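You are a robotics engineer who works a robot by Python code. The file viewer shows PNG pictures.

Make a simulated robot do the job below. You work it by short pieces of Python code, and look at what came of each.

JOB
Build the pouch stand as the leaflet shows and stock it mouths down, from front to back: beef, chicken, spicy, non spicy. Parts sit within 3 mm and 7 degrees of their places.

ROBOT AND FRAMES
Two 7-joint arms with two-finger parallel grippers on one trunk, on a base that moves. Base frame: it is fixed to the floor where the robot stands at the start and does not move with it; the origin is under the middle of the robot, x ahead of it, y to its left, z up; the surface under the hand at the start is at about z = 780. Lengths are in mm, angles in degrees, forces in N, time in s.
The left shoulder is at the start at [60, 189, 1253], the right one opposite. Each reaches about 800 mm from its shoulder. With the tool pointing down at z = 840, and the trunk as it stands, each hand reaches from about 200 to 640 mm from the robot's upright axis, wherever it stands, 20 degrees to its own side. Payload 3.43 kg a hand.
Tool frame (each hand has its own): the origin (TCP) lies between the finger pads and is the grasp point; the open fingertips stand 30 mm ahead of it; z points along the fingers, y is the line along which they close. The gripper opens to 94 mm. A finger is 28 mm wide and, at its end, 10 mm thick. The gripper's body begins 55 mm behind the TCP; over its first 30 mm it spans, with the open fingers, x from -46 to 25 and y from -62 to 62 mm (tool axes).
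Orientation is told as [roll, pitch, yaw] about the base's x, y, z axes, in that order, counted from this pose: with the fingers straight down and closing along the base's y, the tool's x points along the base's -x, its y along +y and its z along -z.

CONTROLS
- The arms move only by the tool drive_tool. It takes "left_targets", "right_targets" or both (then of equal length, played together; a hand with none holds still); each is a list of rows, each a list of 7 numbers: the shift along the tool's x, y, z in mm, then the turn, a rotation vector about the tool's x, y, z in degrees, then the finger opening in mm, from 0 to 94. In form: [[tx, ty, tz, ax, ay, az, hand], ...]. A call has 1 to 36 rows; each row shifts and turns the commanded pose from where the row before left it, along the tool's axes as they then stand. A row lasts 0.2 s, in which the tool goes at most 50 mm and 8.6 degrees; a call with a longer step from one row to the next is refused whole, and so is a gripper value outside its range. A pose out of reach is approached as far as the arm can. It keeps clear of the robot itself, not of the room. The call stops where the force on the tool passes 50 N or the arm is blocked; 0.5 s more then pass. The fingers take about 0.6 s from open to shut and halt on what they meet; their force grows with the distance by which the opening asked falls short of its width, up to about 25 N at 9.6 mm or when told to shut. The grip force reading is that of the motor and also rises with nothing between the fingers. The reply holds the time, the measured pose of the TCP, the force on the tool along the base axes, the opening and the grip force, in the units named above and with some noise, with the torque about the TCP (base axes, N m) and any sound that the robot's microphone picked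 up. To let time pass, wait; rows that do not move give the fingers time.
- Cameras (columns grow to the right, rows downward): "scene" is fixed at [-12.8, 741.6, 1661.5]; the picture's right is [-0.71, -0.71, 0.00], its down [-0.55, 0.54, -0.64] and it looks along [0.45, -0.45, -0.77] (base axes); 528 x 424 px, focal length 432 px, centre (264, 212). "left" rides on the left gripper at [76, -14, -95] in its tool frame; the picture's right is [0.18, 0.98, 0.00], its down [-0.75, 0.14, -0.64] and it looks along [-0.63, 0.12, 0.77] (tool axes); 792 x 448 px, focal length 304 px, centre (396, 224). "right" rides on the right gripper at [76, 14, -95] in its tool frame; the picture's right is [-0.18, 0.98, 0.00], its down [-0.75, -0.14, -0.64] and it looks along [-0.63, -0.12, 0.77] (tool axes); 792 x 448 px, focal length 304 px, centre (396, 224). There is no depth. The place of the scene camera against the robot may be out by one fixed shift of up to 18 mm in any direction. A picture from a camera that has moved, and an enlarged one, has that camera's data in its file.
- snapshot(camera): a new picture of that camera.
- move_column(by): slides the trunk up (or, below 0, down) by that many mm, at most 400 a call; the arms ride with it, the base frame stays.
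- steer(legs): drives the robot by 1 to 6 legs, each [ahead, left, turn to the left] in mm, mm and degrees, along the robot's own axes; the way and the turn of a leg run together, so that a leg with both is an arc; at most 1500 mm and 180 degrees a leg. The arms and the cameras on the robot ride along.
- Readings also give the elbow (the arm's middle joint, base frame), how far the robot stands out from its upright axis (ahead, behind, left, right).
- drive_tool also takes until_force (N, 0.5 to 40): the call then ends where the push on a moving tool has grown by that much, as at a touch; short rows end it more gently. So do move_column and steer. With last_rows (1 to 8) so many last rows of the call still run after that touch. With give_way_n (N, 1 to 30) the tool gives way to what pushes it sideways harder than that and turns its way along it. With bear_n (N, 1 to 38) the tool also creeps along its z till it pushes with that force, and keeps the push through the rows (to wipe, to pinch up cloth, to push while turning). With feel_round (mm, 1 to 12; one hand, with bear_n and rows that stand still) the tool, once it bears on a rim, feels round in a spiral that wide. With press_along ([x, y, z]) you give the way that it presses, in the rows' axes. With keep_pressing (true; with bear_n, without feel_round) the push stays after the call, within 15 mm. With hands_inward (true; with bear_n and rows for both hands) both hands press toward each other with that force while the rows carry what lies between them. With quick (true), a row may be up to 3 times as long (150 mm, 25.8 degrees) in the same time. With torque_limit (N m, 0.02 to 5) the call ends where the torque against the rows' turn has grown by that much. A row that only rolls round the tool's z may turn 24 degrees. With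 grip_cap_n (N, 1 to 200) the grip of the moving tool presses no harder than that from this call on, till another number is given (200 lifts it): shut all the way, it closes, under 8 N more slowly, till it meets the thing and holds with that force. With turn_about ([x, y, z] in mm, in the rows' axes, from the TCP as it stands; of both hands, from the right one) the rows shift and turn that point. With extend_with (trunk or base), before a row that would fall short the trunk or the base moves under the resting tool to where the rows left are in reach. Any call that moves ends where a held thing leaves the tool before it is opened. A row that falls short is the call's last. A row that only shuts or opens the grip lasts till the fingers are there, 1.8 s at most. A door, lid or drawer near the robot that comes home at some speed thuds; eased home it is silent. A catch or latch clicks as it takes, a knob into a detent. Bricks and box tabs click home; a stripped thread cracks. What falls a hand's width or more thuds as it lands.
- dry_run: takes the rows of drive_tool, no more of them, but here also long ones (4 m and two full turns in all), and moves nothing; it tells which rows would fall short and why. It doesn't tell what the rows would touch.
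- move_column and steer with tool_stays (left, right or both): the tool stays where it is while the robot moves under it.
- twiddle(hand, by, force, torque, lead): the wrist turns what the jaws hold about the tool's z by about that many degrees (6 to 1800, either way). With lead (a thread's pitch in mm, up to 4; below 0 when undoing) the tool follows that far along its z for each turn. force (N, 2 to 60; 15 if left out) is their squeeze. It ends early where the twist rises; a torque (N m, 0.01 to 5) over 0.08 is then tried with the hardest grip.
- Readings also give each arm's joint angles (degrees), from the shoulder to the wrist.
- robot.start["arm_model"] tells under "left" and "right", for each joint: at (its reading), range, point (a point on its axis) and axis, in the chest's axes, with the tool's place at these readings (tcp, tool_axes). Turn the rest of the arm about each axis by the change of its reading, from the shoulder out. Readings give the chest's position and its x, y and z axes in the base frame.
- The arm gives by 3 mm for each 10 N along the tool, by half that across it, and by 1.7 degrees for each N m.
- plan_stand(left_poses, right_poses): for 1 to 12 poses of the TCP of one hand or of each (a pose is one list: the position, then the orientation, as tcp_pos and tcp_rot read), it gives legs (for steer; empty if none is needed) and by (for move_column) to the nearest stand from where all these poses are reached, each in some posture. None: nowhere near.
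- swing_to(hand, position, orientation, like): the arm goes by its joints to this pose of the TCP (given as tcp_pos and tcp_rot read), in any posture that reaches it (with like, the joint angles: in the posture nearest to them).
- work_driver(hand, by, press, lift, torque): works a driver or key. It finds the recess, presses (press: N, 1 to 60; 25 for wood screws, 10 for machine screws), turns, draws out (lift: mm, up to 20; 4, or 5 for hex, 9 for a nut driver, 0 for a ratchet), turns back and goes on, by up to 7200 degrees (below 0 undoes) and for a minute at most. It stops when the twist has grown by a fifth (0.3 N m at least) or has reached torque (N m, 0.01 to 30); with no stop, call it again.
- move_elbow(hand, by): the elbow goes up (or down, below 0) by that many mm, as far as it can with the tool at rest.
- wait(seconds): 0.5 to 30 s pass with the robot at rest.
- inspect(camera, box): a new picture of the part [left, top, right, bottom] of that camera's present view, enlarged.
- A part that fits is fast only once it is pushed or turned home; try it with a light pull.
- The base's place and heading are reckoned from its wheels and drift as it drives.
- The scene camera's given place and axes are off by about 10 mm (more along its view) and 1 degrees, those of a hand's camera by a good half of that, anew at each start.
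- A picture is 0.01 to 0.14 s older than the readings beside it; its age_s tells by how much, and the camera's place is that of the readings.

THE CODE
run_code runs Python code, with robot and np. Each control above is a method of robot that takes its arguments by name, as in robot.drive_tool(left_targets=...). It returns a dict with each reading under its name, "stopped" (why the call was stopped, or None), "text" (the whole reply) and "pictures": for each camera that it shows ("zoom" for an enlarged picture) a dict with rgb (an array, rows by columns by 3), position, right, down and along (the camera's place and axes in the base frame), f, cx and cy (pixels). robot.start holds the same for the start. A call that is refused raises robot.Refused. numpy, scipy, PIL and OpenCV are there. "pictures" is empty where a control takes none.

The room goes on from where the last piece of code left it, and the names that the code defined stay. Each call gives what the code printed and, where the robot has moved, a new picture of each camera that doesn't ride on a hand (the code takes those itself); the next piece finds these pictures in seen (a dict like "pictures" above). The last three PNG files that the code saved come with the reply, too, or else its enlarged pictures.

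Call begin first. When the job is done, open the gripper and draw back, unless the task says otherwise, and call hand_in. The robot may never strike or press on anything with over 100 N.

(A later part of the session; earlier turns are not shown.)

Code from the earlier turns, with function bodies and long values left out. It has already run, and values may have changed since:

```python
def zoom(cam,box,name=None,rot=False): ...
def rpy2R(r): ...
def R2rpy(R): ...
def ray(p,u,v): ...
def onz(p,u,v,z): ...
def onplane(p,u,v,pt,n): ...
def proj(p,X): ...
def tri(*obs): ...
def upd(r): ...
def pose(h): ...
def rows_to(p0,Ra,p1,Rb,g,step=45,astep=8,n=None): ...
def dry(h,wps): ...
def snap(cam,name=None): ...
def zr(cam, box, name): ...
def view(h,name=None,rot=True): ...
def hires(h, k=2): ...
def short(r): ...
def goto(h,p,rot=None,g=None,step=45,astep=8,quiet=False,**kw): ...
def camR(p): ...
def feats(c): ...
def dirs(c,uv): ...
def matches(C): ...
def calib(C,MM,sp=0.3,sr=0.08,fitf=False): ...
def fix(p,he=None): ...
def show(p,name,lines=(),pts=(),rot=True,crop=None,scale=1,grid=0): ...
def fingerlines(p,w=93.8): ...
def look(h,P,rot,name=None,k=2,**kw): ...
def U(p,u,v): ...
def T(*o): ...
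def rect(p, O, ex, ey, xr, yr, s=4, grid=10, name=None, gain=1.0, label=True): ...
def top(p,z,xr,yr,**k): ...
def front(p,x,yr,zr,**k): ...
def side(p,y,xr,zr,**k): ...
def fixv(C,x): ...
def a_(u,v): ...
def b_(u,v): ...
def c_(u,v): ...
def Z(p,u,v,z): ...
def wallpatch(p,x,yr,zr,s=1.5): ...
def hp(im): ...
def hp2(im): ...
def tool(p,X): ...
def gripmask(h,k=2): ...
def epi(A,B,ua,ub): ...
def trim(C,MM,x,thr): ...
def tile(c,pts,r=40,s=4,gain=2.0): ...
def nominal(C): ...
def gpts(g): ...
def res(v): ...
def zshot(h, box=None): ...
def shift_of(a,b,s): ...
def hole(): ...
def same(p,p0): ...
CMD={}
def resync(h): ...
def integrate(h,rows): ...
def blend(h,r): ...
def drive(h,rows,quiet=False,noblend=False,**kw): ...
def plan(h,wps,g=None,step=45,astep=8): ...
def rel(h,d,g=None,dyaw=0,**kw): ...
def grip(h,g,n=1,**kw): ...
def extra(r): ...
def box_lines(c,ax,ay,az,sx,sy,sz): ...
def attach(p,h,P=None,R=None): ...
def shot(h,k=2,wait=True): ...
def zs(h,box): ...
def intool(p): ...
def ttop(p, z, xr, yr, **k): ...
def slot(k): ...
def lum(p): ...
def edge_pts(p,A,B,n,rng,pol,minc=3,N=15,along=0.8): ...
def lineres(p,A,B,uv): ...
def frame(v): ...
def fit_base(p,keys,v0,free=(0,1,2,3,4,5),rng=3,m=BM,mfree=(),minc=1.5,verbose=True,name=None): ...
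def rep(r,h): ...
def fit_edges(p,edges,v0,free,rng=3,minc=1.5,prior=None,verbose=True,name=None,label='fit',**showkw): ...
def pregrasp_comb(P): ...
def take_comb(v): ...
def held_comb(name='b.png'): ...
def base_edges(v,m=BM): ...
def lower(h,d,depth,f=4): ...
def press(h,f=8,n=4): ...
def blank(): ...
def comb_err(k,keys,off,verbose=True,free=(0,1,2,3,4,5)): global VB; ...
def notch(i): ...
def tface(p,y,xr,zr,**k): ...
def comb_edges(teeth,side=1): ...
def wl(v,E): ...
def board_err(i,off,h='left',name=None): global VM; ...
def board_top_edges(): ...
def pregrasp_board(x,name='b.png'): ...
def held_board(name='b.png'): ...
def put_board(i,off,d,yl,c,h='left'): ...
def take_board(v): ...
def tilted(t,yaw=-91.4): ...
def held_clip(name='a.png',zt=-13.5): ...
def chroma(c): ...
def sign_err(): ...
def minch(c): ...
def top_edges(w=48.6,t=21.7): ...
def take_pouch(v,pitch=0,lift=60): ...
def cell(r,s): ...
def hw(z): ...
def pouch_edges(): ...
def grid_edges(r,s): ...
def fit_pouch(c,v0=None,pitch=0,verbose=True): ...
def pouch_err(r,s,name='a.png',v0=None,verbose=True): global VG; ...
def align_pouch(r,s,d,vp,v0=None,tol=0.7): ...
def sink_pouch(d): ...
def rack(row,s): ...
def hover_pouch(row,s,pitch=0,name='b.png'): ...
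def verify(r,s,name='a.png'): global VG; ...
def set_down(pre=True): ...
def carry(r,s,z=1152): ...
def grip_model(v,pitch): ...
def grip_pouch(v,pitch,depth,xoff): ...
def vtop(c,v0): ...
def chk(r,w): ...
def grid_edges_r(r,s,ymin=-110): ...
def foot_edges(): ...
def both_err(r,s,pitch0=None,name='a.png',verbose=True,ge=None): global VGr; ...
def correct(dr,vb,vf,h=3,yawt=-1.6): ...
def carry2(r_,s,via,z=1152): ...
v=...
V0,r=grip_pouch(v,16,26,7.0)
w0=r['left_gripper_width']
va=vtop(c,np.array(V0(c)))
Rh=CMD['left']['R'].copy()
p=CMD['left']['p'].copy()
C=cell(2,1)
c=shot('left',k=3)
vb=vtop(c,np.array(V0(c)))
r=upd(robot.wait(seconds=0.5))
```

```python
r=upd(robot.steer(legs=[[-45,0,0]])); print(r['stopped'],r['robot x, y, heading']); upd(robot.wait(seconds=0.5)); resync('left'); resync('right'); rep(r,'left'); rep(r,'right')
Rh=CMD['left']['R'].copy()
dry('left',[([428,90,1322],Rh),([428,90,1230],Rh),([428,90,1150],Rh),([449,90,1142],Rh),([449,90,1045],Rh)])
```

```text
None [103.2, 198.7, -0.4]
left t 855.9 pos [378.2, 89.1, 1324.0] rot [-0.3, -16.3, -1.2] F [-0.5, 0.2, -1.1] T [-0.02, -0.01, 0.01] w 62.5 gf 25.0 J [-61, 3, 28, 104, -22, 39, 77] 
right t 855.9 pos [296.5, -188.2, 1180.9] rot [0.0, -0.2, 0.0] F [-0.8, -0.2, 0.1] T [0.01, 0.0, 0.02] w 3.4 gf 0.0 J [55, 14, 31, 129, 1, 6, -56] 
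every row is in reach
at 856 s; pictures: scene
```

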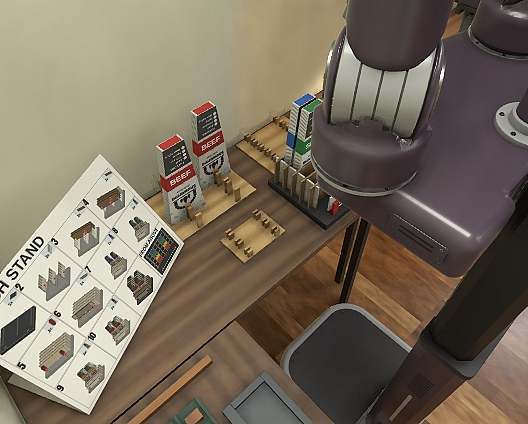

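```python
chk(goto('left',[426,90,1322],Rh,step=8),w0)
RRv=[0,0,15]; PRv=[315,-70,1080]
dry('right',[(PRv,RRv)])
goto('right',PRv,RRv,step=20,until_force=5)
cr=shot('right',k=3)
VGr=fit_edges(cr,grid_edges_r(2,1),[465,30,879.4,-1.55],(0,1,3),rng=4,label='gridR')
VG2=fit_edges(cr,grid_edges_r(2,1),VGr,(0,1,2,3),rng=2,label='gridR')
show(cr,'a.png',[(l,(255,0,255)) for l in wl(VGr,grid_edges_r(2,1))],crop=[400,400,1400,1200],scale=1.2)
```

```text
left t 858.7 pos [424.6, 91.1, 1320.8] rot [-0.2, -16.1, -1.3] F [-0.1, 0.3, -1.9] T [-0.02, 0.02, 0.01] w 62.5 gf 24.2 J [-55, 7, 27, 100, -21, 38, 70] 
every row is in reach
right t 865.4 pos [315.6, -70.1, 1080.3] rot [0.0, 0.0, 15.0] F [-0.3, 0.0, -0.5] T [-0.04, 0.02, 0.0] w 3.4 gf 0.1 J [27, 29, 49, 124, 0, -22, -42] 
gridR [466.17  32.02 879.4   -1.45   0.     0.  ] 0:12/-0.0 1:12/0.4 2:12/-0.0 3:12/0.4 4:11/-0.1 5:11/0.5 6:12/-0.6 7:12/-0.4 8:8/-1.0 9:3/-0.1 10:3/0.1 11:5/-0.2 12:5/0.2
gridR [466.59  32.43 878.61  -1.46   0.     0.  ] 0:12/-0.0 1:12/0.5 2:12/-0.0 3:12/0.4 4:11/-0.2 5:11/0.5 6:12/-0.4 7:12/-0.2 8:8/-0.8 9:3/0.2 10:3/-0.2 11:5/0.1 12:5/-0.1
at 866 s; pictures: scene, a.png
```

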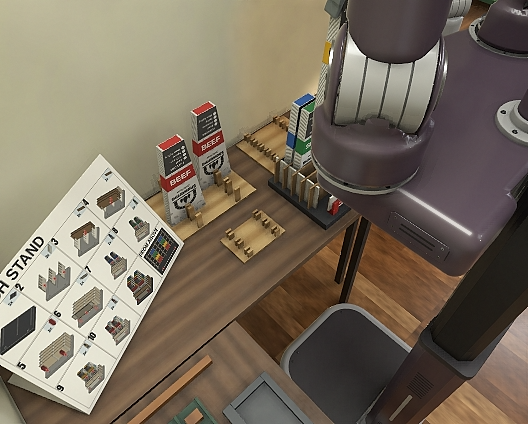

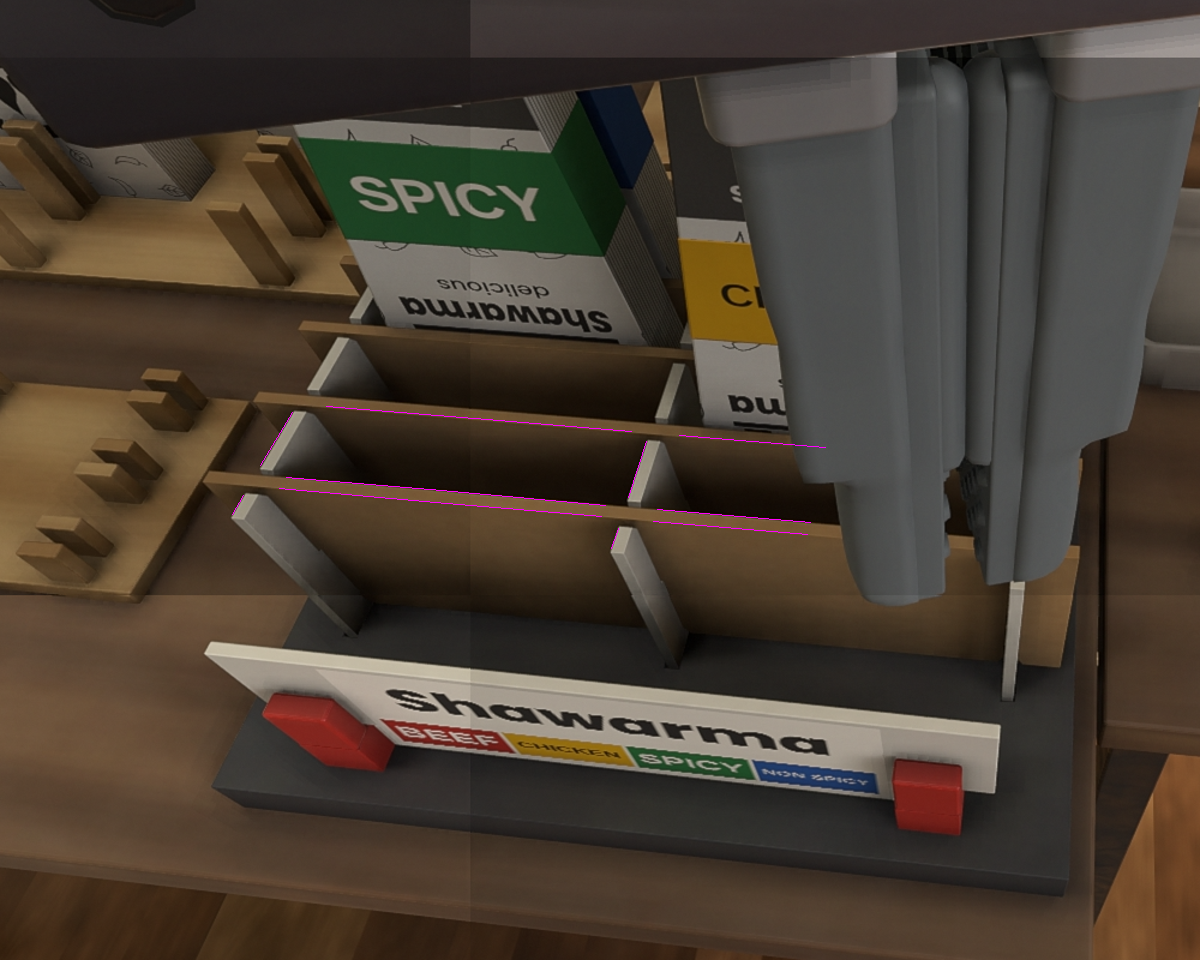

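```python
chk(goto('left',[428,92,1150],Rh,step=12),w0)
chk(goto('left',[C[0]-2,92,1141],Rh,step=4,until_force=3),w0)
dr,vb,vf=both_err(2,1,0.6)
```

```text
left t 869.3 pos [428.3, 90.7, 1150.9] rot [-0.2, -16.1, -1.3] F [0.3, -0.2, -1.9] T [0.01, -0.02, -0.03] w 62.5 gf 24.9 J [-55, 22, 48, 87, -45, 18, 97] 
left t 870.9 pos [450.1, 92.5, 1140.8] rot [-0.2, -16.1, -1.3] F [-0.1, -0.3, -2.2] T [0.02, -0.01, -0.05] w 62.5 gf 25.0 J [-52, 25, 47, 85, -45, 18, 94] 
pouchL [ 451.06   92.01 1138.34   -2.03   -0.16    1.24] 0:10/0.0 1:10/0.0 2:4/0.4 3:4/-0.4 4:15/0.3 5:14/-0.4 6:11/0.0
gridR [466.05  31.91 879.4   -1.51   0.     0.  ] 0:13/-0.2 1:13/0.4 2:12/-0.3 3:12/0.3 4:11/-0.1 5:11/0.6 8:8/-1.1 9:3/-0.1 10:3/0.2 11:5/-0.1 12:5/0.2
footR [ 450.54   93.3  1138.34   -2.03   -0.16    1.24] 0:15/0.1 1:15/-0.2 2:15/-0.1 3:4/-0.7
err by right cam [  6.92  -1.51 -12.  ] by left cam [  6.4   -0.22 -12.  ] ypr [-2.03 -0.16  1.24]
at 871 s; pictures: scene, a.png
```

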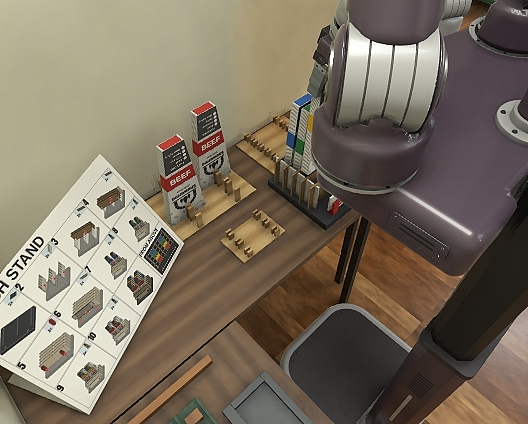

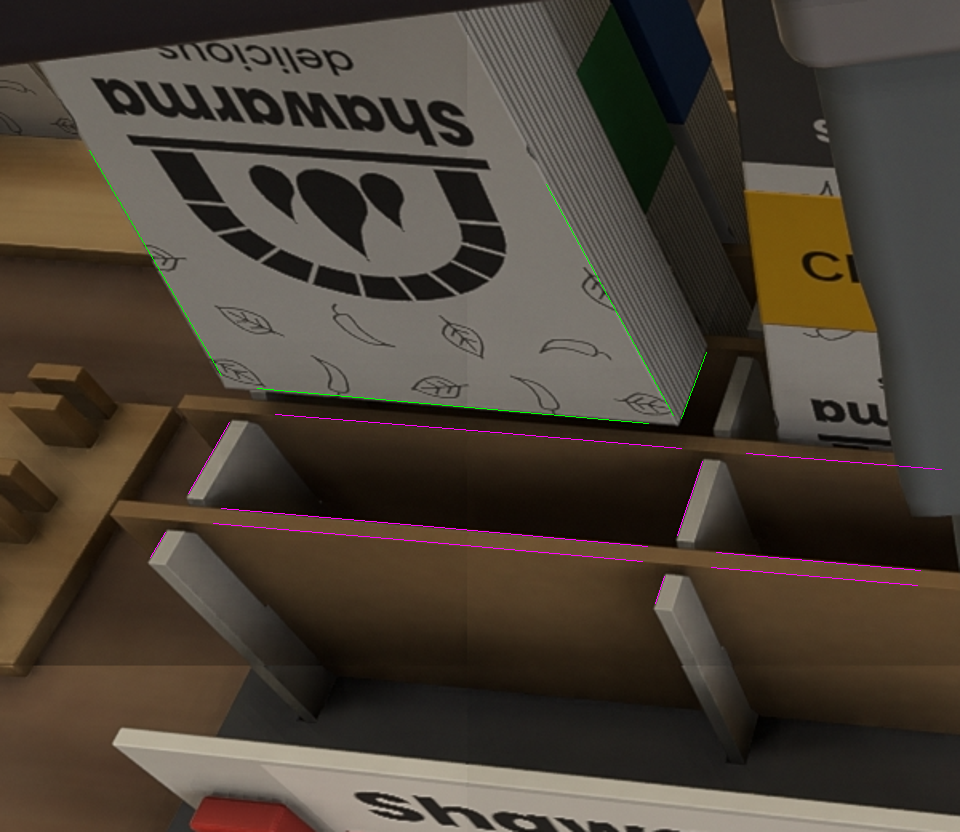

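```python
correct(dr,vb,vf,h=4)
dr,vb,vf=both_err(2,1,0.3)
if np.abs(dr[:2]).max()>0.9:
    rel('left',[dr[0]-0.3,dr[1],0],step=0.8,quiet=True)
    dr,vb,vf=both_err(2,1,vb[5],verbose=False)
```

```text
left t 872.9 pos [450.7, 89.5, 1132.0] rot [0.0, -17.5, -0.7] F [-0.3, 0.4, -2.3] T [-0.03, 0.0, -0.03] w 62.5 gf 24.2 J [-53, 25, 50, 81, -49, 18, 99] 
pouchL [ 452.7    90.54 1130.39   -1.55   -0.06    0.17] 0:10/0.0 1:10/0.0 2:4/0.7 3:4/-0.1 4:15/0.3 5:15/-0.4 6:12/0.0
gridR [465.99  31.84 879.4   -1.5    0.     0.  ] 0:13/-0.0 1:13/0.5 2:12/-0.0 3:12/0.5 4:11/-0.2 5:11/0.6 6:13/-0.8 7:12/-0.7 8:8/-1.0 9:3/-0.1 10:3/0.2 11:5/-0.1 12:5/0.2
footR [ 452.24   91.67 1130.39   -1.55   -0.06    0.17] 0:15/0.6 1:15/-0.1 2:15/-0.1 3:3/-0.6
err by right cam [ 0.53 -0.21 -3.99] by left cam [ 0.06  0.93 -3.99] ypr [-1.55 -0.06  0.17]
at 873 s; pictures: scene, a.png
```

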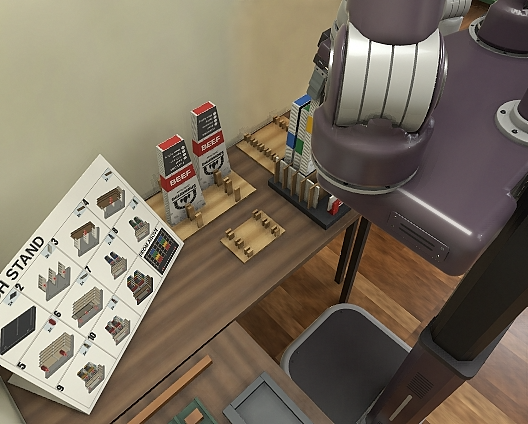

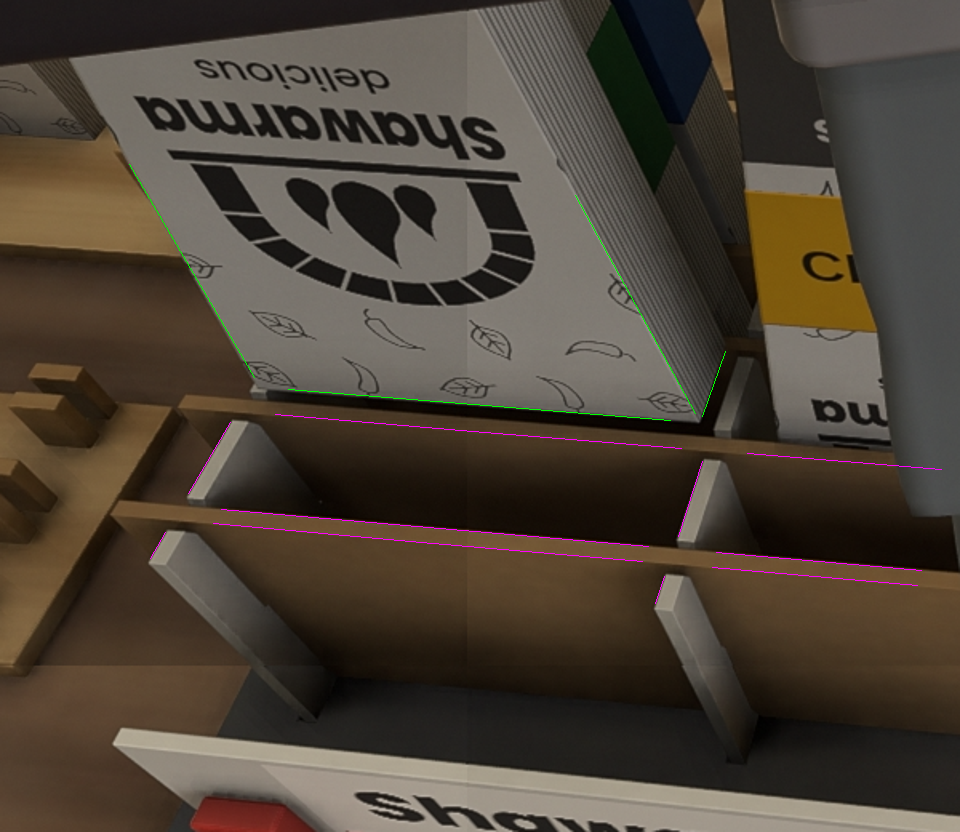

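```python
dry('left',[(CMD['left']['p']+[0,0,-88],CMD['left']['R'])])
s=sink_pouch(dr)
if 76<s<85:
    set_down()
    goto('right',[300,-190,1180],[0,0,0],step=25)
    goto('left',[C[0]-2,92,1110],[0,0,-1.5],step=10,astep=3)
    VG=np.array([467.4,33.5,878.9,-1.55,0,0]); v=verify(2,1)
```

```text
every row is in reach
left t 875.1 pos [449.9, 89.6, 1122.8] rot [0.0, -17.5, -0.7] F [0.1, 0.2, -2.5] T [-0.03, 0.02, -0.02] w 62.5 gf 25.2 J [-53, 26, 52, 79, -50, 18, 100] 
left t 878.9 pos [451.0, 89.9, 1055.3] rot [0.0, -17.5, -0.7] F [0.0, 0.3, -2.0] T [0.01, -0.04, 0.02] w 62.5 gf 25.1 J [-53, 35, 61, 65, -58, 16, 109] 
(resync)
left t 881.1 pos [451.5, 88.3, 1049.3] rot [0.0, -17.5, -0.7] F [0.2, -0.7, -0.7] T [0.03, 0.02, 0.0] w 62.5 gf 24.6 J [-53, 36, 61, 63, -59, 16, 109] STOP stopped in row 8 (left hand): the force on the tool changed by as much as was asked; the c
sunk 79.7
left t 883.2 pos [449.3, 89.5, 1048.5] rot [-0.2, -17.4, -0.7] F [-0.23, 0.38, 2.17] T [-0.05, -0.01, 0.0] w 62.5 gf 24.7 J [-53, 35, 62, 63, -59, 16, 109] 
right t 888.3 pos [299.5, -191.0, 1180.1] rot [0.0, -0.3, 0.1] F [1.1, 0.4, 0.0] T [0.01, -0.02, 0.0] w 3.4 gf 0.0 J [55, 16, 33, 128, 3, 4, -58] 
left t 890.6 pos [447.5, 94.3, 1111.0] rot [0.0, 0.0, -1.6] F [0.4, 0.0, 1.0] T [0.03, -0.04, -0.02] w 77.6 gf 0.0 J [-46, 44, 26, 88, 1, 22, 44] 
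fit [467.33  31.01 878.54  -1.71   0.     0.  ] 0:12/-0.0 1:15/0.4 4:15/-1.5 5:15/-0.3 6:15/0.1 9:3/-0.5 10:3/0.2 11:5/-0.1 12:5/0.7 13:5/-0.5 14:5/0.2
fit [ 451.46   89.88 1046.47   -1.29    0.      0.  ] 0:10/1.5 1:10/-0.1 2:4/0.1 3:4/-0.2
top minus target [-2.14 -0.57  1.23] yaw 0.4156868421389317
at 891 s; pictures: scene, a.png
```

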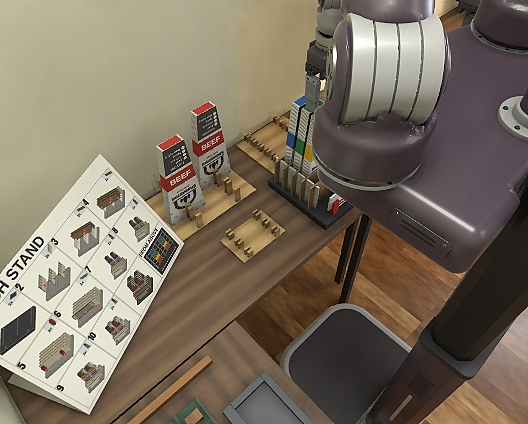

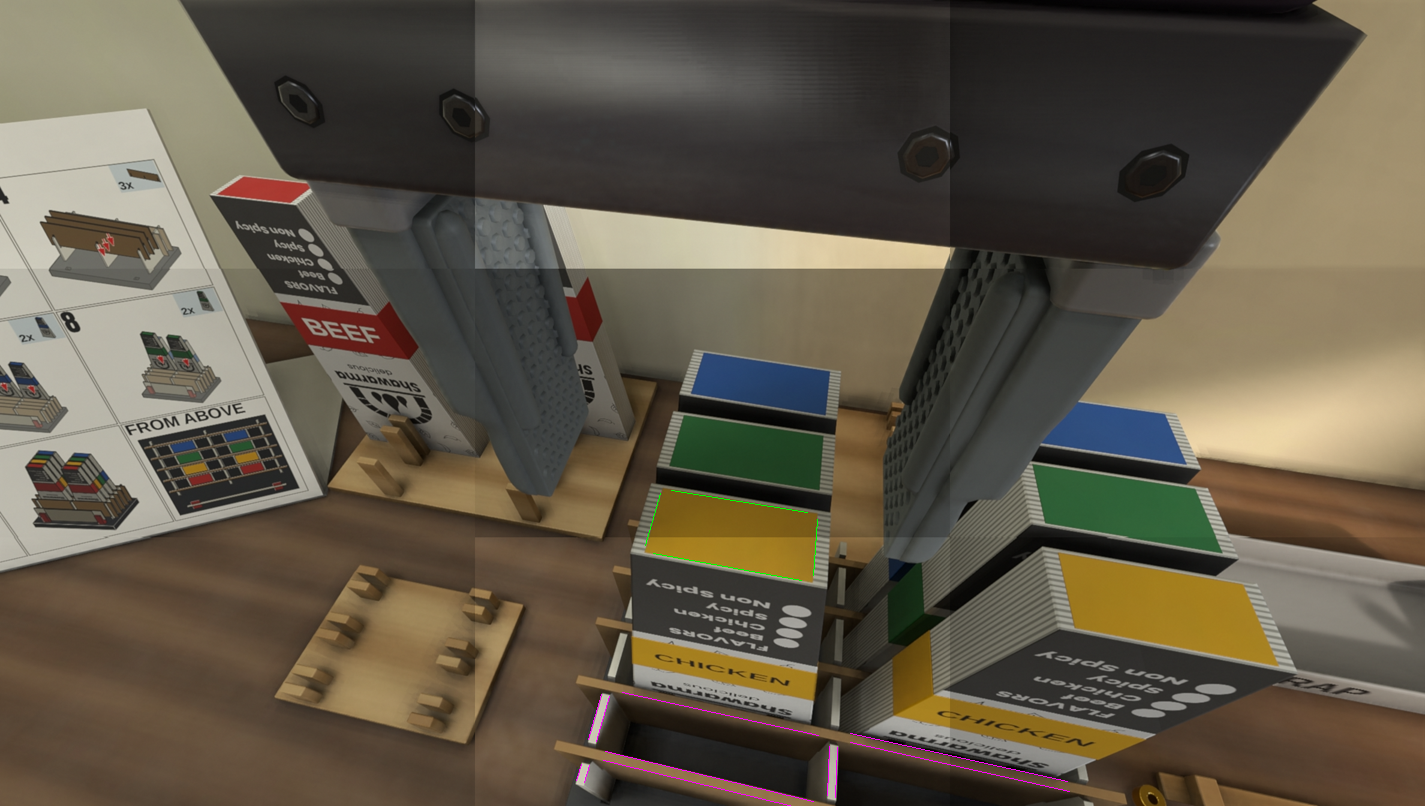

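```python
Rv=[0,0,-1.5]
for (rw,s_) in ((3,-1),(2,1)):
    P=rack(rw,s_); Cc=cell(1,s_)
    dry('left',[([P[0]-20,P[1],1130],Rv),([P[0],P[1],1035],Rv),([P[0],P[1],1152],Rv),([540,P[1]-20,1152],Rv),([Cc[0]-22,245,1152],Rv),([Cc[0]-22,Cc[1],1152],Rv),([Cc[0]-2,Cc[1],1145],Rv),([Cc[0]-2,Cc[1],1048],Rv)])
rel('left',[0,0,20],quiet=True)
v=hover_pouch(3,-1); print(v)
```

```text
every row is in reach
every row is in reach
left t 894.6 pos [669.7, 266.3, 1086.7] rot [-0.1, 0.3, -1.5] F [-0.1, 0.4, 0.5] T [0.04, -0.01, 0.0] w 77.6 gf 0.0 J [-13, 68, 12, 58, 0, 42, 12] 
fit [ 671.43  264.15 1032.27   -1.57    0.      0.  ] 0:10/0.0 1:10/-0.0 2:4/-0.0 3:4/0.0
[ 671.4  264.1 1032.3   -1.6    0.     0. ]
at 895 s; pictures: scene, b.png
```

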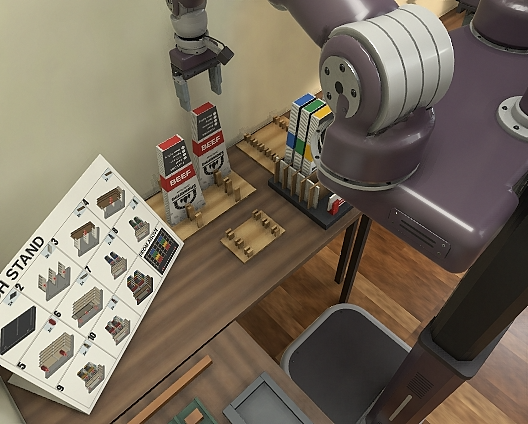

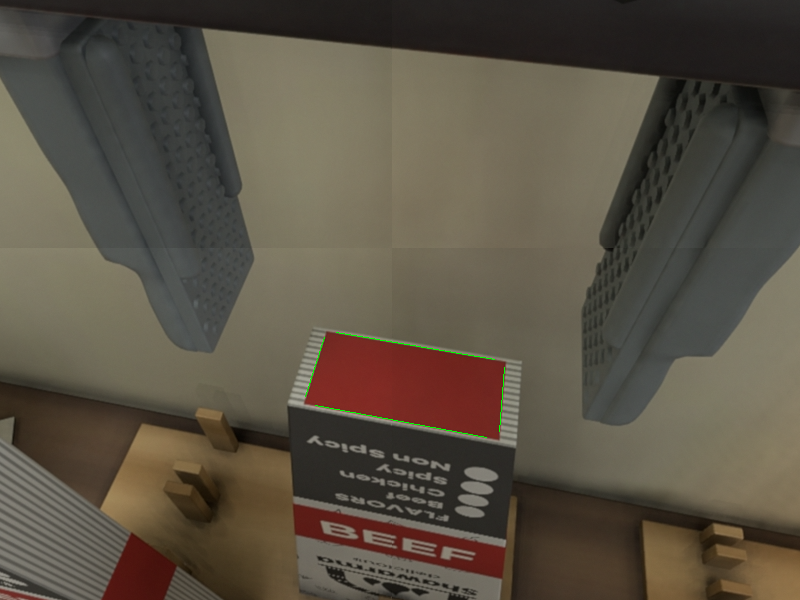

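```python
V0,r=grip_pouch(v,0,22,-2.5)
assert r['left_mean force'][2]<-1.5 and r['left_gripper_force']>23.5
w0=r['left_gripper_width']
carry2(1,-1,[(545,258)])
VG=np.array([467,31,878,-1.65,0,0])
d,vp,c=pouch_err(1,-1)
```

```text
left t 898.2 pos [669.4, 263.4, 1039.1] rot [0.0, 0.3, -1.6] F [0.6, -0.2, 0.0] T [0.03, 0.02, -0.02] w 79.7 gf 0.0 J [-13, 77, 11, 51, 0, 41, 12] 
left t 900.0 pos [669.1, 263.9, 1039.5] rot [-0.1, 0.2, -1.6] F [-0.28, 0.71, 0.26] T [0.0, 0.03, -0.03] w 61.5 gf 24.9 J [-13, 76, 12, 52, 0, 40, 12] 
left t 900.7 pos [669.1, 263.8, 1039.5] rot [-0.1, 0.2, -1.6] F [0.06, 0.58, 0.13] T [-0.01, 0.06, -0.01] w 61.5 gf 24.7 J [-13, 76, 12, 52, 0, 40, 12] 
left t 901.8 pos [669.8, 264.5, 1047.0] rot [-0.1, 0.1, -1.4] F [-0.6, 0.7, -2.1] T [0.0, 0.03, 0.0] w 61.5 gf 25.0 J [-13, 75, 12, 53, 0, 40, 12] 
left t 903.3 pos [669.5, 264.6, 1047.0] rot [-0.1, 0.2, -1.4] F [-0.17, 0.18, -2.2] T [-0.02, 0.01, 0.0] w 61.5 gf 25.0 J [-13, 75, 12, 53, 0, 40, 12] 
left t 914.5 pos [415.7, -27.0, 1143.4] rot [-0.2, 0.2, -1.6] F [-0.2, -0.1, -2.4] T [0.01, 0.02, -0.02] w 61.5 gf 24.5 J [-58, 53, 14, 75, 0, 37, 57] 
pouch [ 416.68  -26.52 1137.83   -1.62    0.4    -0.16] 0:10/0.2 1:10/-0.0 2:4/0.4 3:4/-0.2 4:14/-0.8 5:15/0.2 6:15/0.0 7:15/-0.0 8:15/-0.5 9:12/0.1
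grid [466.91  31.44 879.7   -1.66   0.     0.  ] 0:15/-0.2 1:15/0.2 2:2/-1.4 3:3/-0.2 4:3/0.3 5:3/-0.3 6:3/0.3
err [  1.32  -1.37 -11.14] pouch yaw,roll,pitch [-1.62  0.4  -0.16] grid [466.91  31.44 879.7   -1.66] cmd [ 415.17  -26.39 1144.76]
at 915 s; pictures: scene, a.png
```

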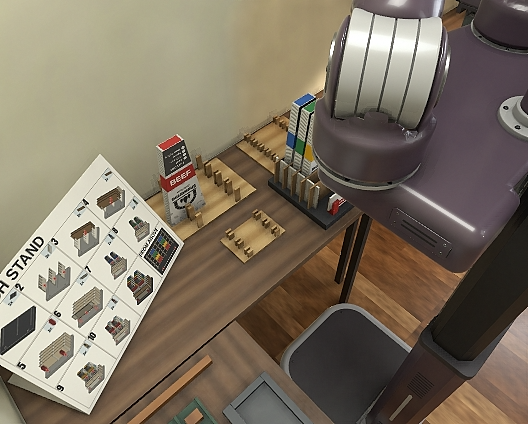

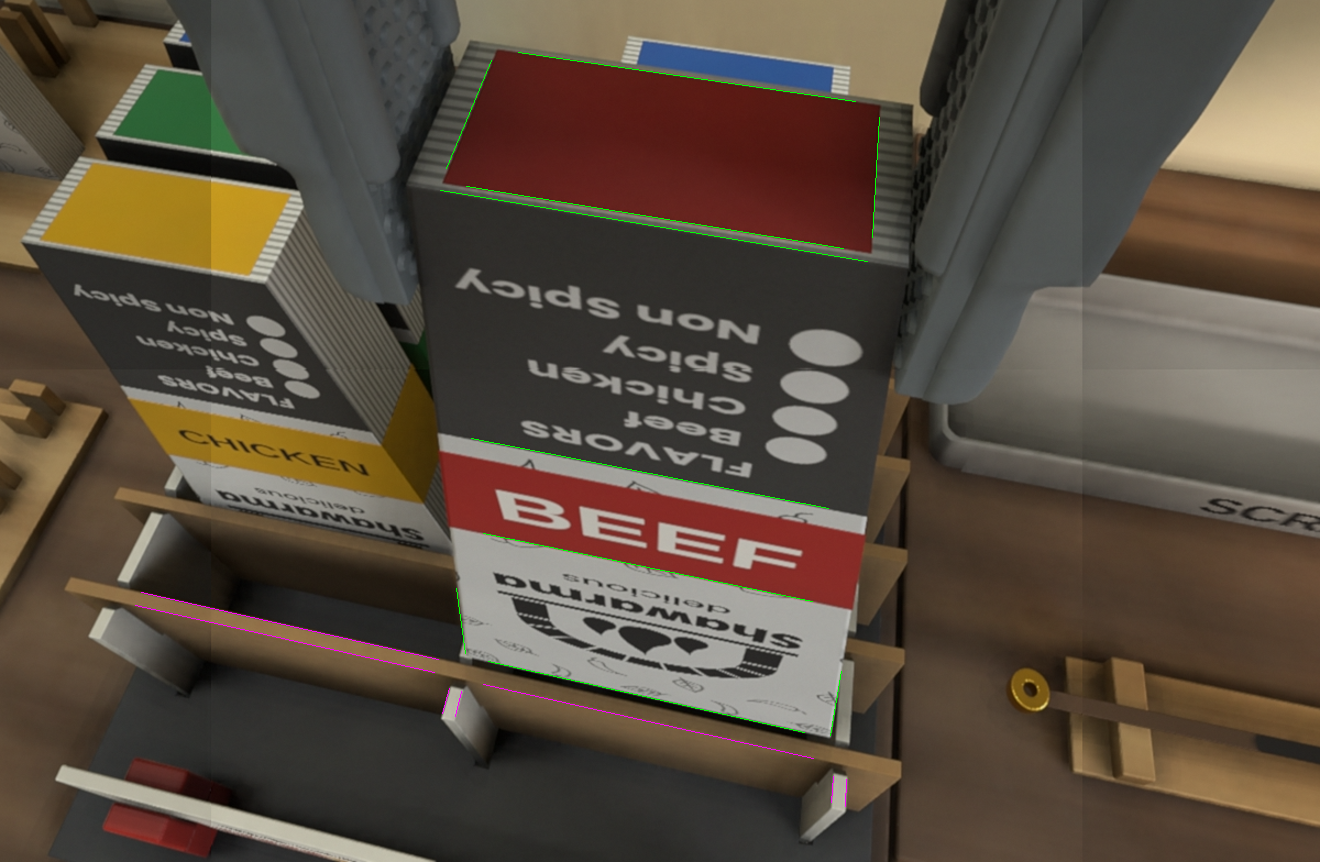

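```python
d,vp=align_pouch(1,-1,d,vp); assert np.abs(d[:2]).max()<0.9
s=sink_pouch(d)
if 75.5<s<85 and CMD['left']['p'][2]<1057:
    set_down(); v=verify(1,-1,'b.png')
```

```text
err [-1.89 -0.64 -3.43] pouch yaw,roll,pitch [-1.62  0.   -0.18] grid [464.99  30.83 879.32  -1.63] cmd [ 416.49  -26.02 1136.63]
err [ 0.6  -0.15 -2.86] pouch yaw,roll,pitch [-1.62  0.   -0.17] grid [465.6   30.68 879.41  -1.64] cmd [ 414.6   -26.65 1136.2 ]
left t 918.7 pos [414.4, -27.7, 1125.8] rot [-0.3, -0.1, -1.5] F [-0.4, -0.5, -2.8] T [0.01, 0.02, -0.05] w 61.5 gf 25.0 J [-58, 56, 15, 74, 0, 36, 57] 
left t 922.5 pos [415.8, -27.1, 1057.9] rot [-0.4, -0.2, -1.7] F [0.6, -0.4, -2.5] T [-0.01, -0.05, 0.0] w 61.5 gf 24.7 J [-58, 66, 16, 67, 0, 31, 57] 
(resync)
left t 924.6 pos [416.6, -27.6, 1055.9] rot [-0.2, -0.2, -1.6] F [0.4, 0.0, -2.6] T [0.0, -0.03, -0.02] w 61.5 gf 25.0 J [-59, 66, 16, 66, 0, 31, 57] STOP stopped in row 8 (left hand): the force on the tool changed by as much as was asked; the c
sunk 77.4
left t 928.0 pos [415.2, -27.0, 1052.7] rot [-0.4, 0.0, -1.6] F [0.46, 0.48, 0.04] T [0.02, 0.02, -0.05] w 61.5 gf 24.7 J [-58, 66, 16, 66, 0, 31, 57] 
fit [468.43  31.13 879.25  -1.69   0.     0.  ] 0:15/-0.2 1:15/0.2 2:4/-0.2 3:3/-0.4 4:3/0.2 5:3/-0.2 6:3/0.5
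fit [ 419.23  -27.4  1046.84   -2.08    0.      0.  ] 0:10/0.9 1:10/-0.4 2:4/0.3 3:4/-0.5
top minus target [-0.98 -0.94  0.89] yaw -0.38600555343373544
at 932 s; pictures: scene, a.png, b.png
```

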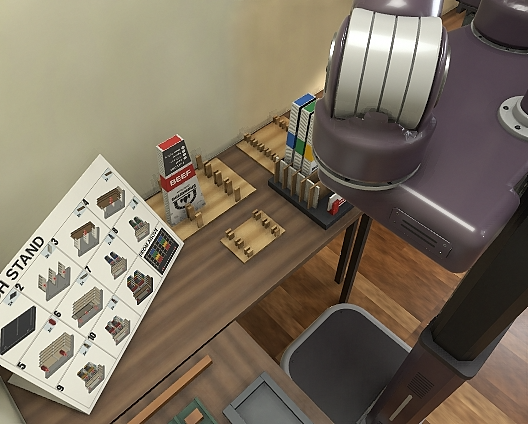

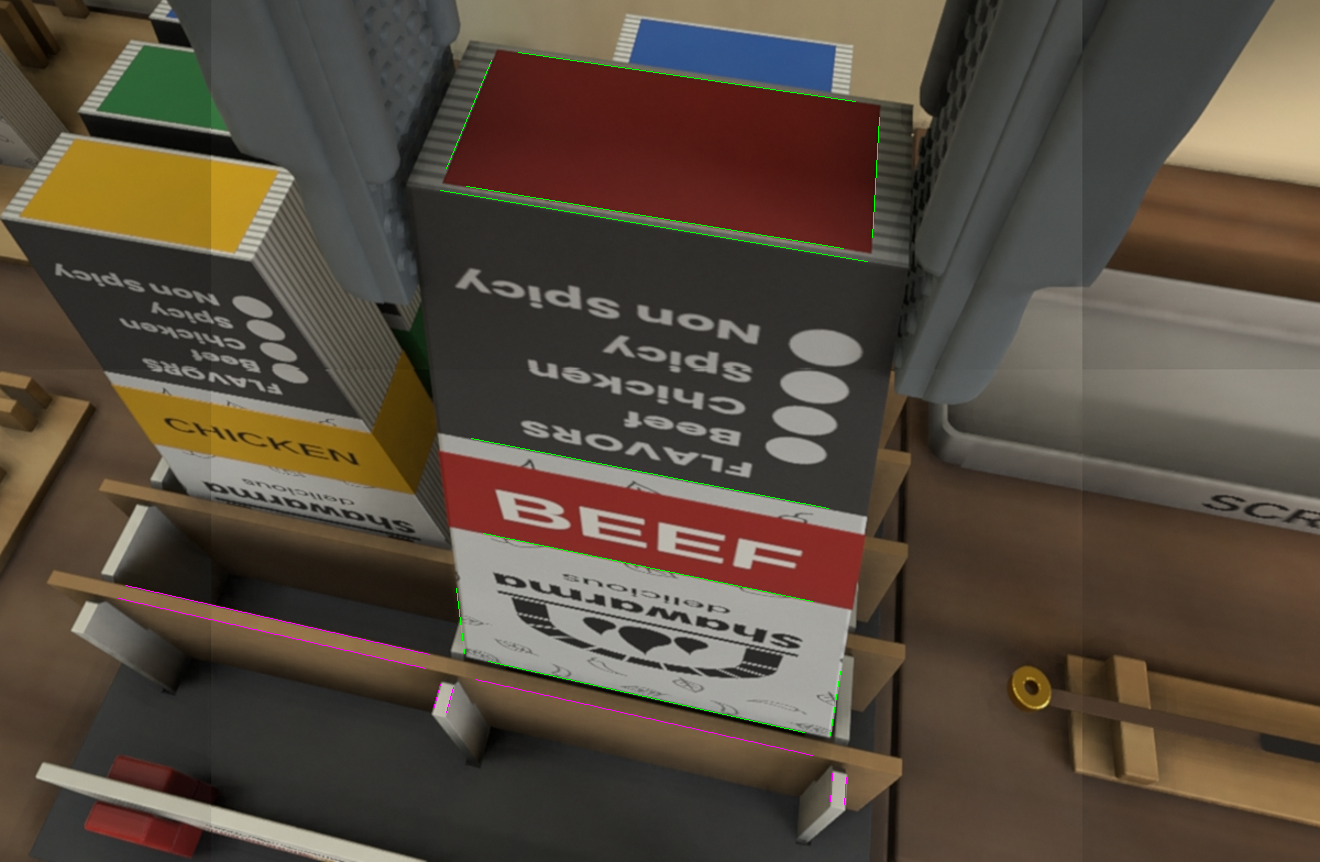

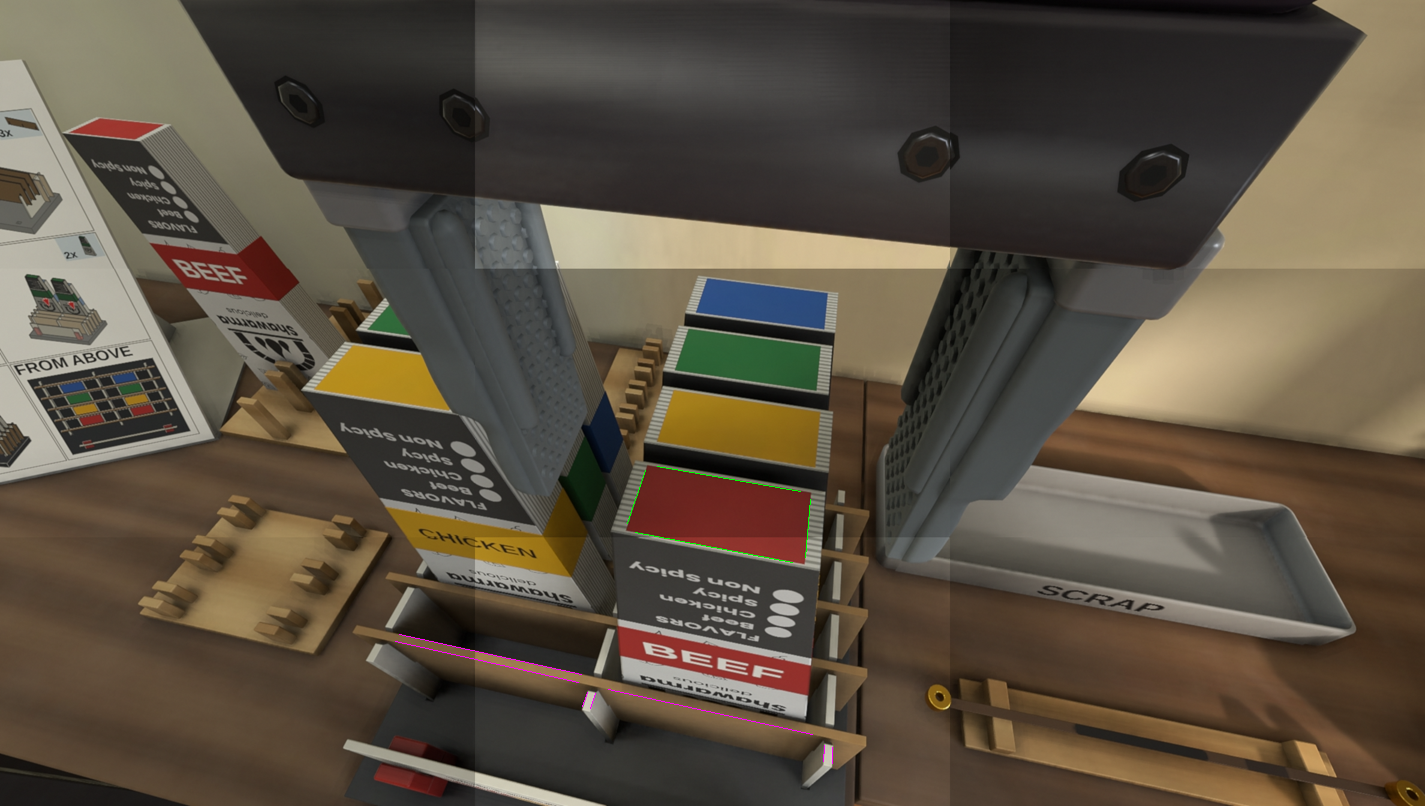

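```python
rel('left',[0,0,30],quiet=True)
v=hover_pouch(2,1); print(v)
```

```text
left t 936.8 pos [630.9, 393.5, 1087.3] rot [-0.3, 0.2, -1.6] F [0.1, -0.2, 0.4] T [0.01, 0.02, 0.03] w 78.4 gf 0.0 J [1, 57, 20, 73, 1, 30, -3] 
fit [ 630.62  392.74 1031.83   -1.63    0.      0.  ] 0:10/-0.1 1:10/0.1 2:4/-0.1 3:4/0.1
[ 630.6  392.7 1031.8   -1.6    0.     0. ]
at 937 s; pictures: scene, b.png
```

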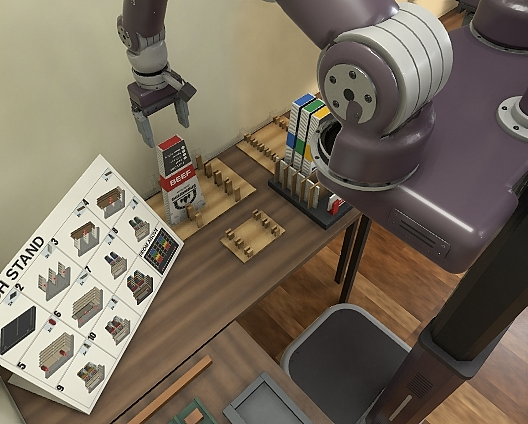

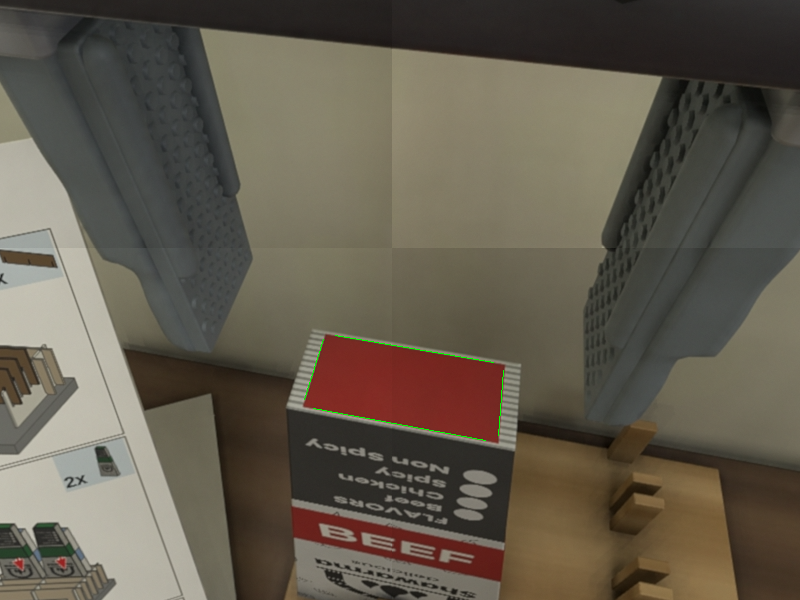

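```python
V0,r=grip_pouch(v,0,22,-2.5)
assert r['left_mean force'][2]<-1.5 and r['left_gripper_force']>23.5
w0=r['left_gripper_width']
carry2(1,1,[(560,345)])
VG=np.array([466.5,31,879.3,-1.65,0,0])
d,vp,c=pouch_err(1,1)
```

```text
left t 940.3 pos [627.6, 393.5, 1040.8] rot [-0.2, 0.2, -1.6] F [0.7, 0.3, 0.3] T [0.03, 0.02, 0.02] w 79.6 gf 0.1 J [1, 64, 20, 68, 1, 28, -3] 
left t 942.5 pos [629.2, 394.4, 1039.6] rot [0.0, 0.3, -1.5] F [0.38, -0.51, 0.19] T [-0.03, -0.08, -0.03] w 61.3 gf 25.0 J [1, 65, 20, 68, 0, 28, -3] 
left t 943.2 pos [629.1, 394.5, 1039.6] rot [0.0, 0.3, -1.5] F [0.15, -0.37, 0.03] T [0.01, -0.02, 0.01] w 61.3 gf 24.5 J [1, 65, 20, 68, 0, 28, -3] 
left t 945.1 pos [627.5, 393.4, 1047.9] rot [-0.1, 0.2, -1.5] F [0.3, -0.1, -2.7] T [-0.02, -0.06, 0.02] w 61.3 gf 25.1 J [1, 63, 20, 69, 0, 28, -3] 
left t 946.6 pos [628.2, 391.8, 1048.0] rot [0.0, 0.2, -1.5] F [0.43, -0.01, -2.01] T [0.0, -0.11, -0.03] w 61.3 gf 25.3 J [1, 63, 20, 69, 0, 28, -3] 
left t 957.1 pos [418.2, 92.3, 1143.8] rot [0.0, 0.1, -1.5] F [0.6, -0.3, -1.3] T [-0.04, -0.03, -0.03] w 61.3 gf 24.8 J [-49, 36, 28, 94, 0, 22, 48] 
pouch [ 419.99   91.94 1137.32   -1.61   -0.2    -0.43] 0:10/0.1 1:10/0.0 2:4/0.7 3:4/-0.2 4:10/-1.1 5:15/-0.0 6:15/0.1 7:15/-0.0 8:14/-0.3 9:11/0.0
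grid [466.38  31.28 879.82  -1.61   0.     0.  ] 0:4/-0.0 1:3/-0.8 2:15/0.2 3:3/-0.3 4:3/0.2 5:3/-0.3 6:3/0.3
err [ -0.27   0.56 -10.51] pouch yaw,roll,pitch [-1.61 -0.2  -0.43] grid [466.38  31.28 879.82  -1.61] cmd [ 417.99   91.77 1144.82]
at 958 s; pictures: scene, a.png
```

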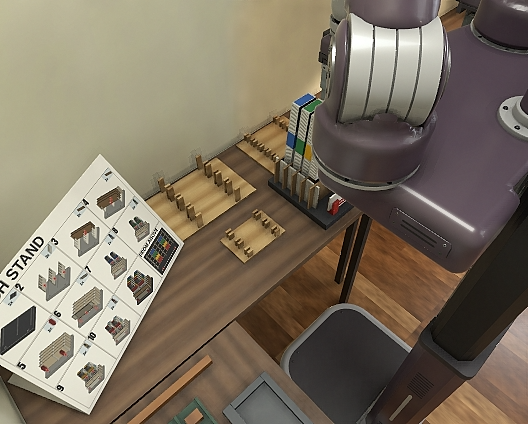

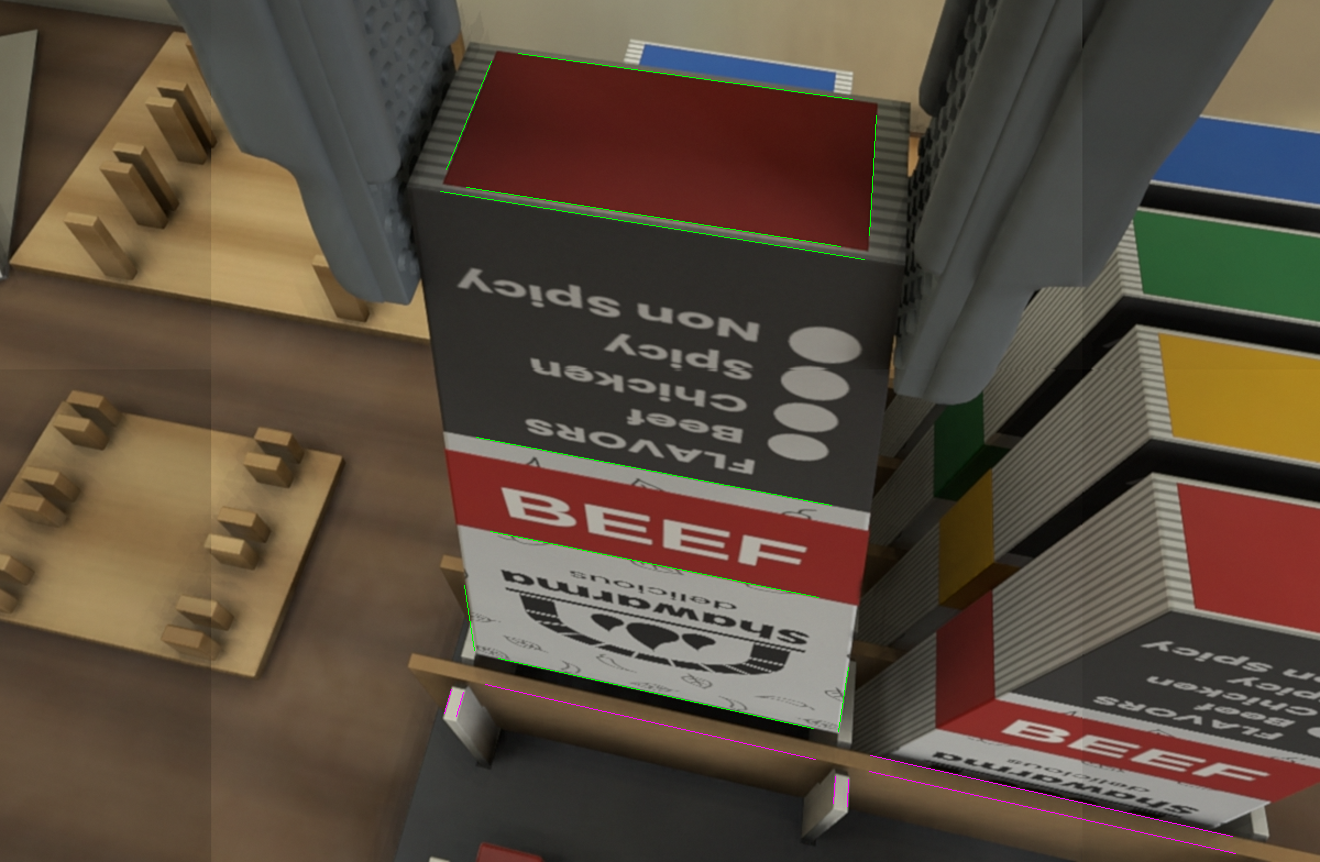

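```python
d,vp=align_pouch(1,1,d,vp); assert np.abs(d[:2]).max()<0.9
s=sink_pouch(d)
if 75.5<s<85 and CMD['left']['p'][2]<1057.5:
    set_down(); v=verify(1,1,'b.png')
```

```text
err [-1.67 -0.57 -3.23] pouch yaw,roll,pitch [-1.62 -0.23 -0.01] grid [464.7   30.65 879.6   -1.62] cmd [ 419.61   92.33 1137.33]
err [ 0.12  0.47 -2.88] pouch yaw,roll,pitch [-1.61 -0.22 -0.01] grid [464.84  31.2  879.74  -1.6 ] cmd [ 417.94   91.75 1137.1 ]
left t 961.5 pos [418.1, 91.8, 1128.8] rot [0.0, 0.1, -1.5] F [0.0, 0.3, -2.4] T [0.04, 0.02, 0.0] w 61.3 gf 24.7 J [-49, 38, 28, 92, 0, 21, 48] 
left t 965.4 pos [417.6, 92.5, 1060.1] rot [0.0, 0.0, -1.5] F [0.0, 0.1, -2.3] T [-0.01, 0.02, 0.03] w 61.3 gf 24.7 J [-49, 49, 30, 86, 0, 15, 48] 
(resync)
left t 967.5 pos [418.2, 92.7, 1054.9] rot [0.0, 0.0, -1.5] F [-0.1, 0.1, -3.0] T [-0.01, 0.01, 0.02] w 61.3 gf 25.2 J [-49, 50, 30, 85, 0, 15, 48] STOP stopped in row 8 (left hand): the force on the tool changed by as much as was asked; the c
sunk 79.3
left t 971.9 pos [417.7, 90.7, 1053.6] rot [0.1, 0.0, -1.5] F [0.06, -0.53, 2.37] T [0.02, -0.02, -0.01] w 61.3 gf 25.0 J [-49, 50, 30, 85, 0, 14, 48] 
fit [463.03  34.   877.74  -0.04   0.     0.  ] 0:14/-0.2 1:7/-1.2 2:8/1.5 3:2/-1.8 4:2/-1.3 5:2/0.0
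fit [ 413.43   92.46 1044.51   -1.79    0.      0.  ] 1:9/-3.1 2:3/-0.0 3:3/-0.1
top minus target [-3.14 -0.57  0.07] yaw -1.7485451947788473
at 978 s; pictures: scene, a.png, b.png
```

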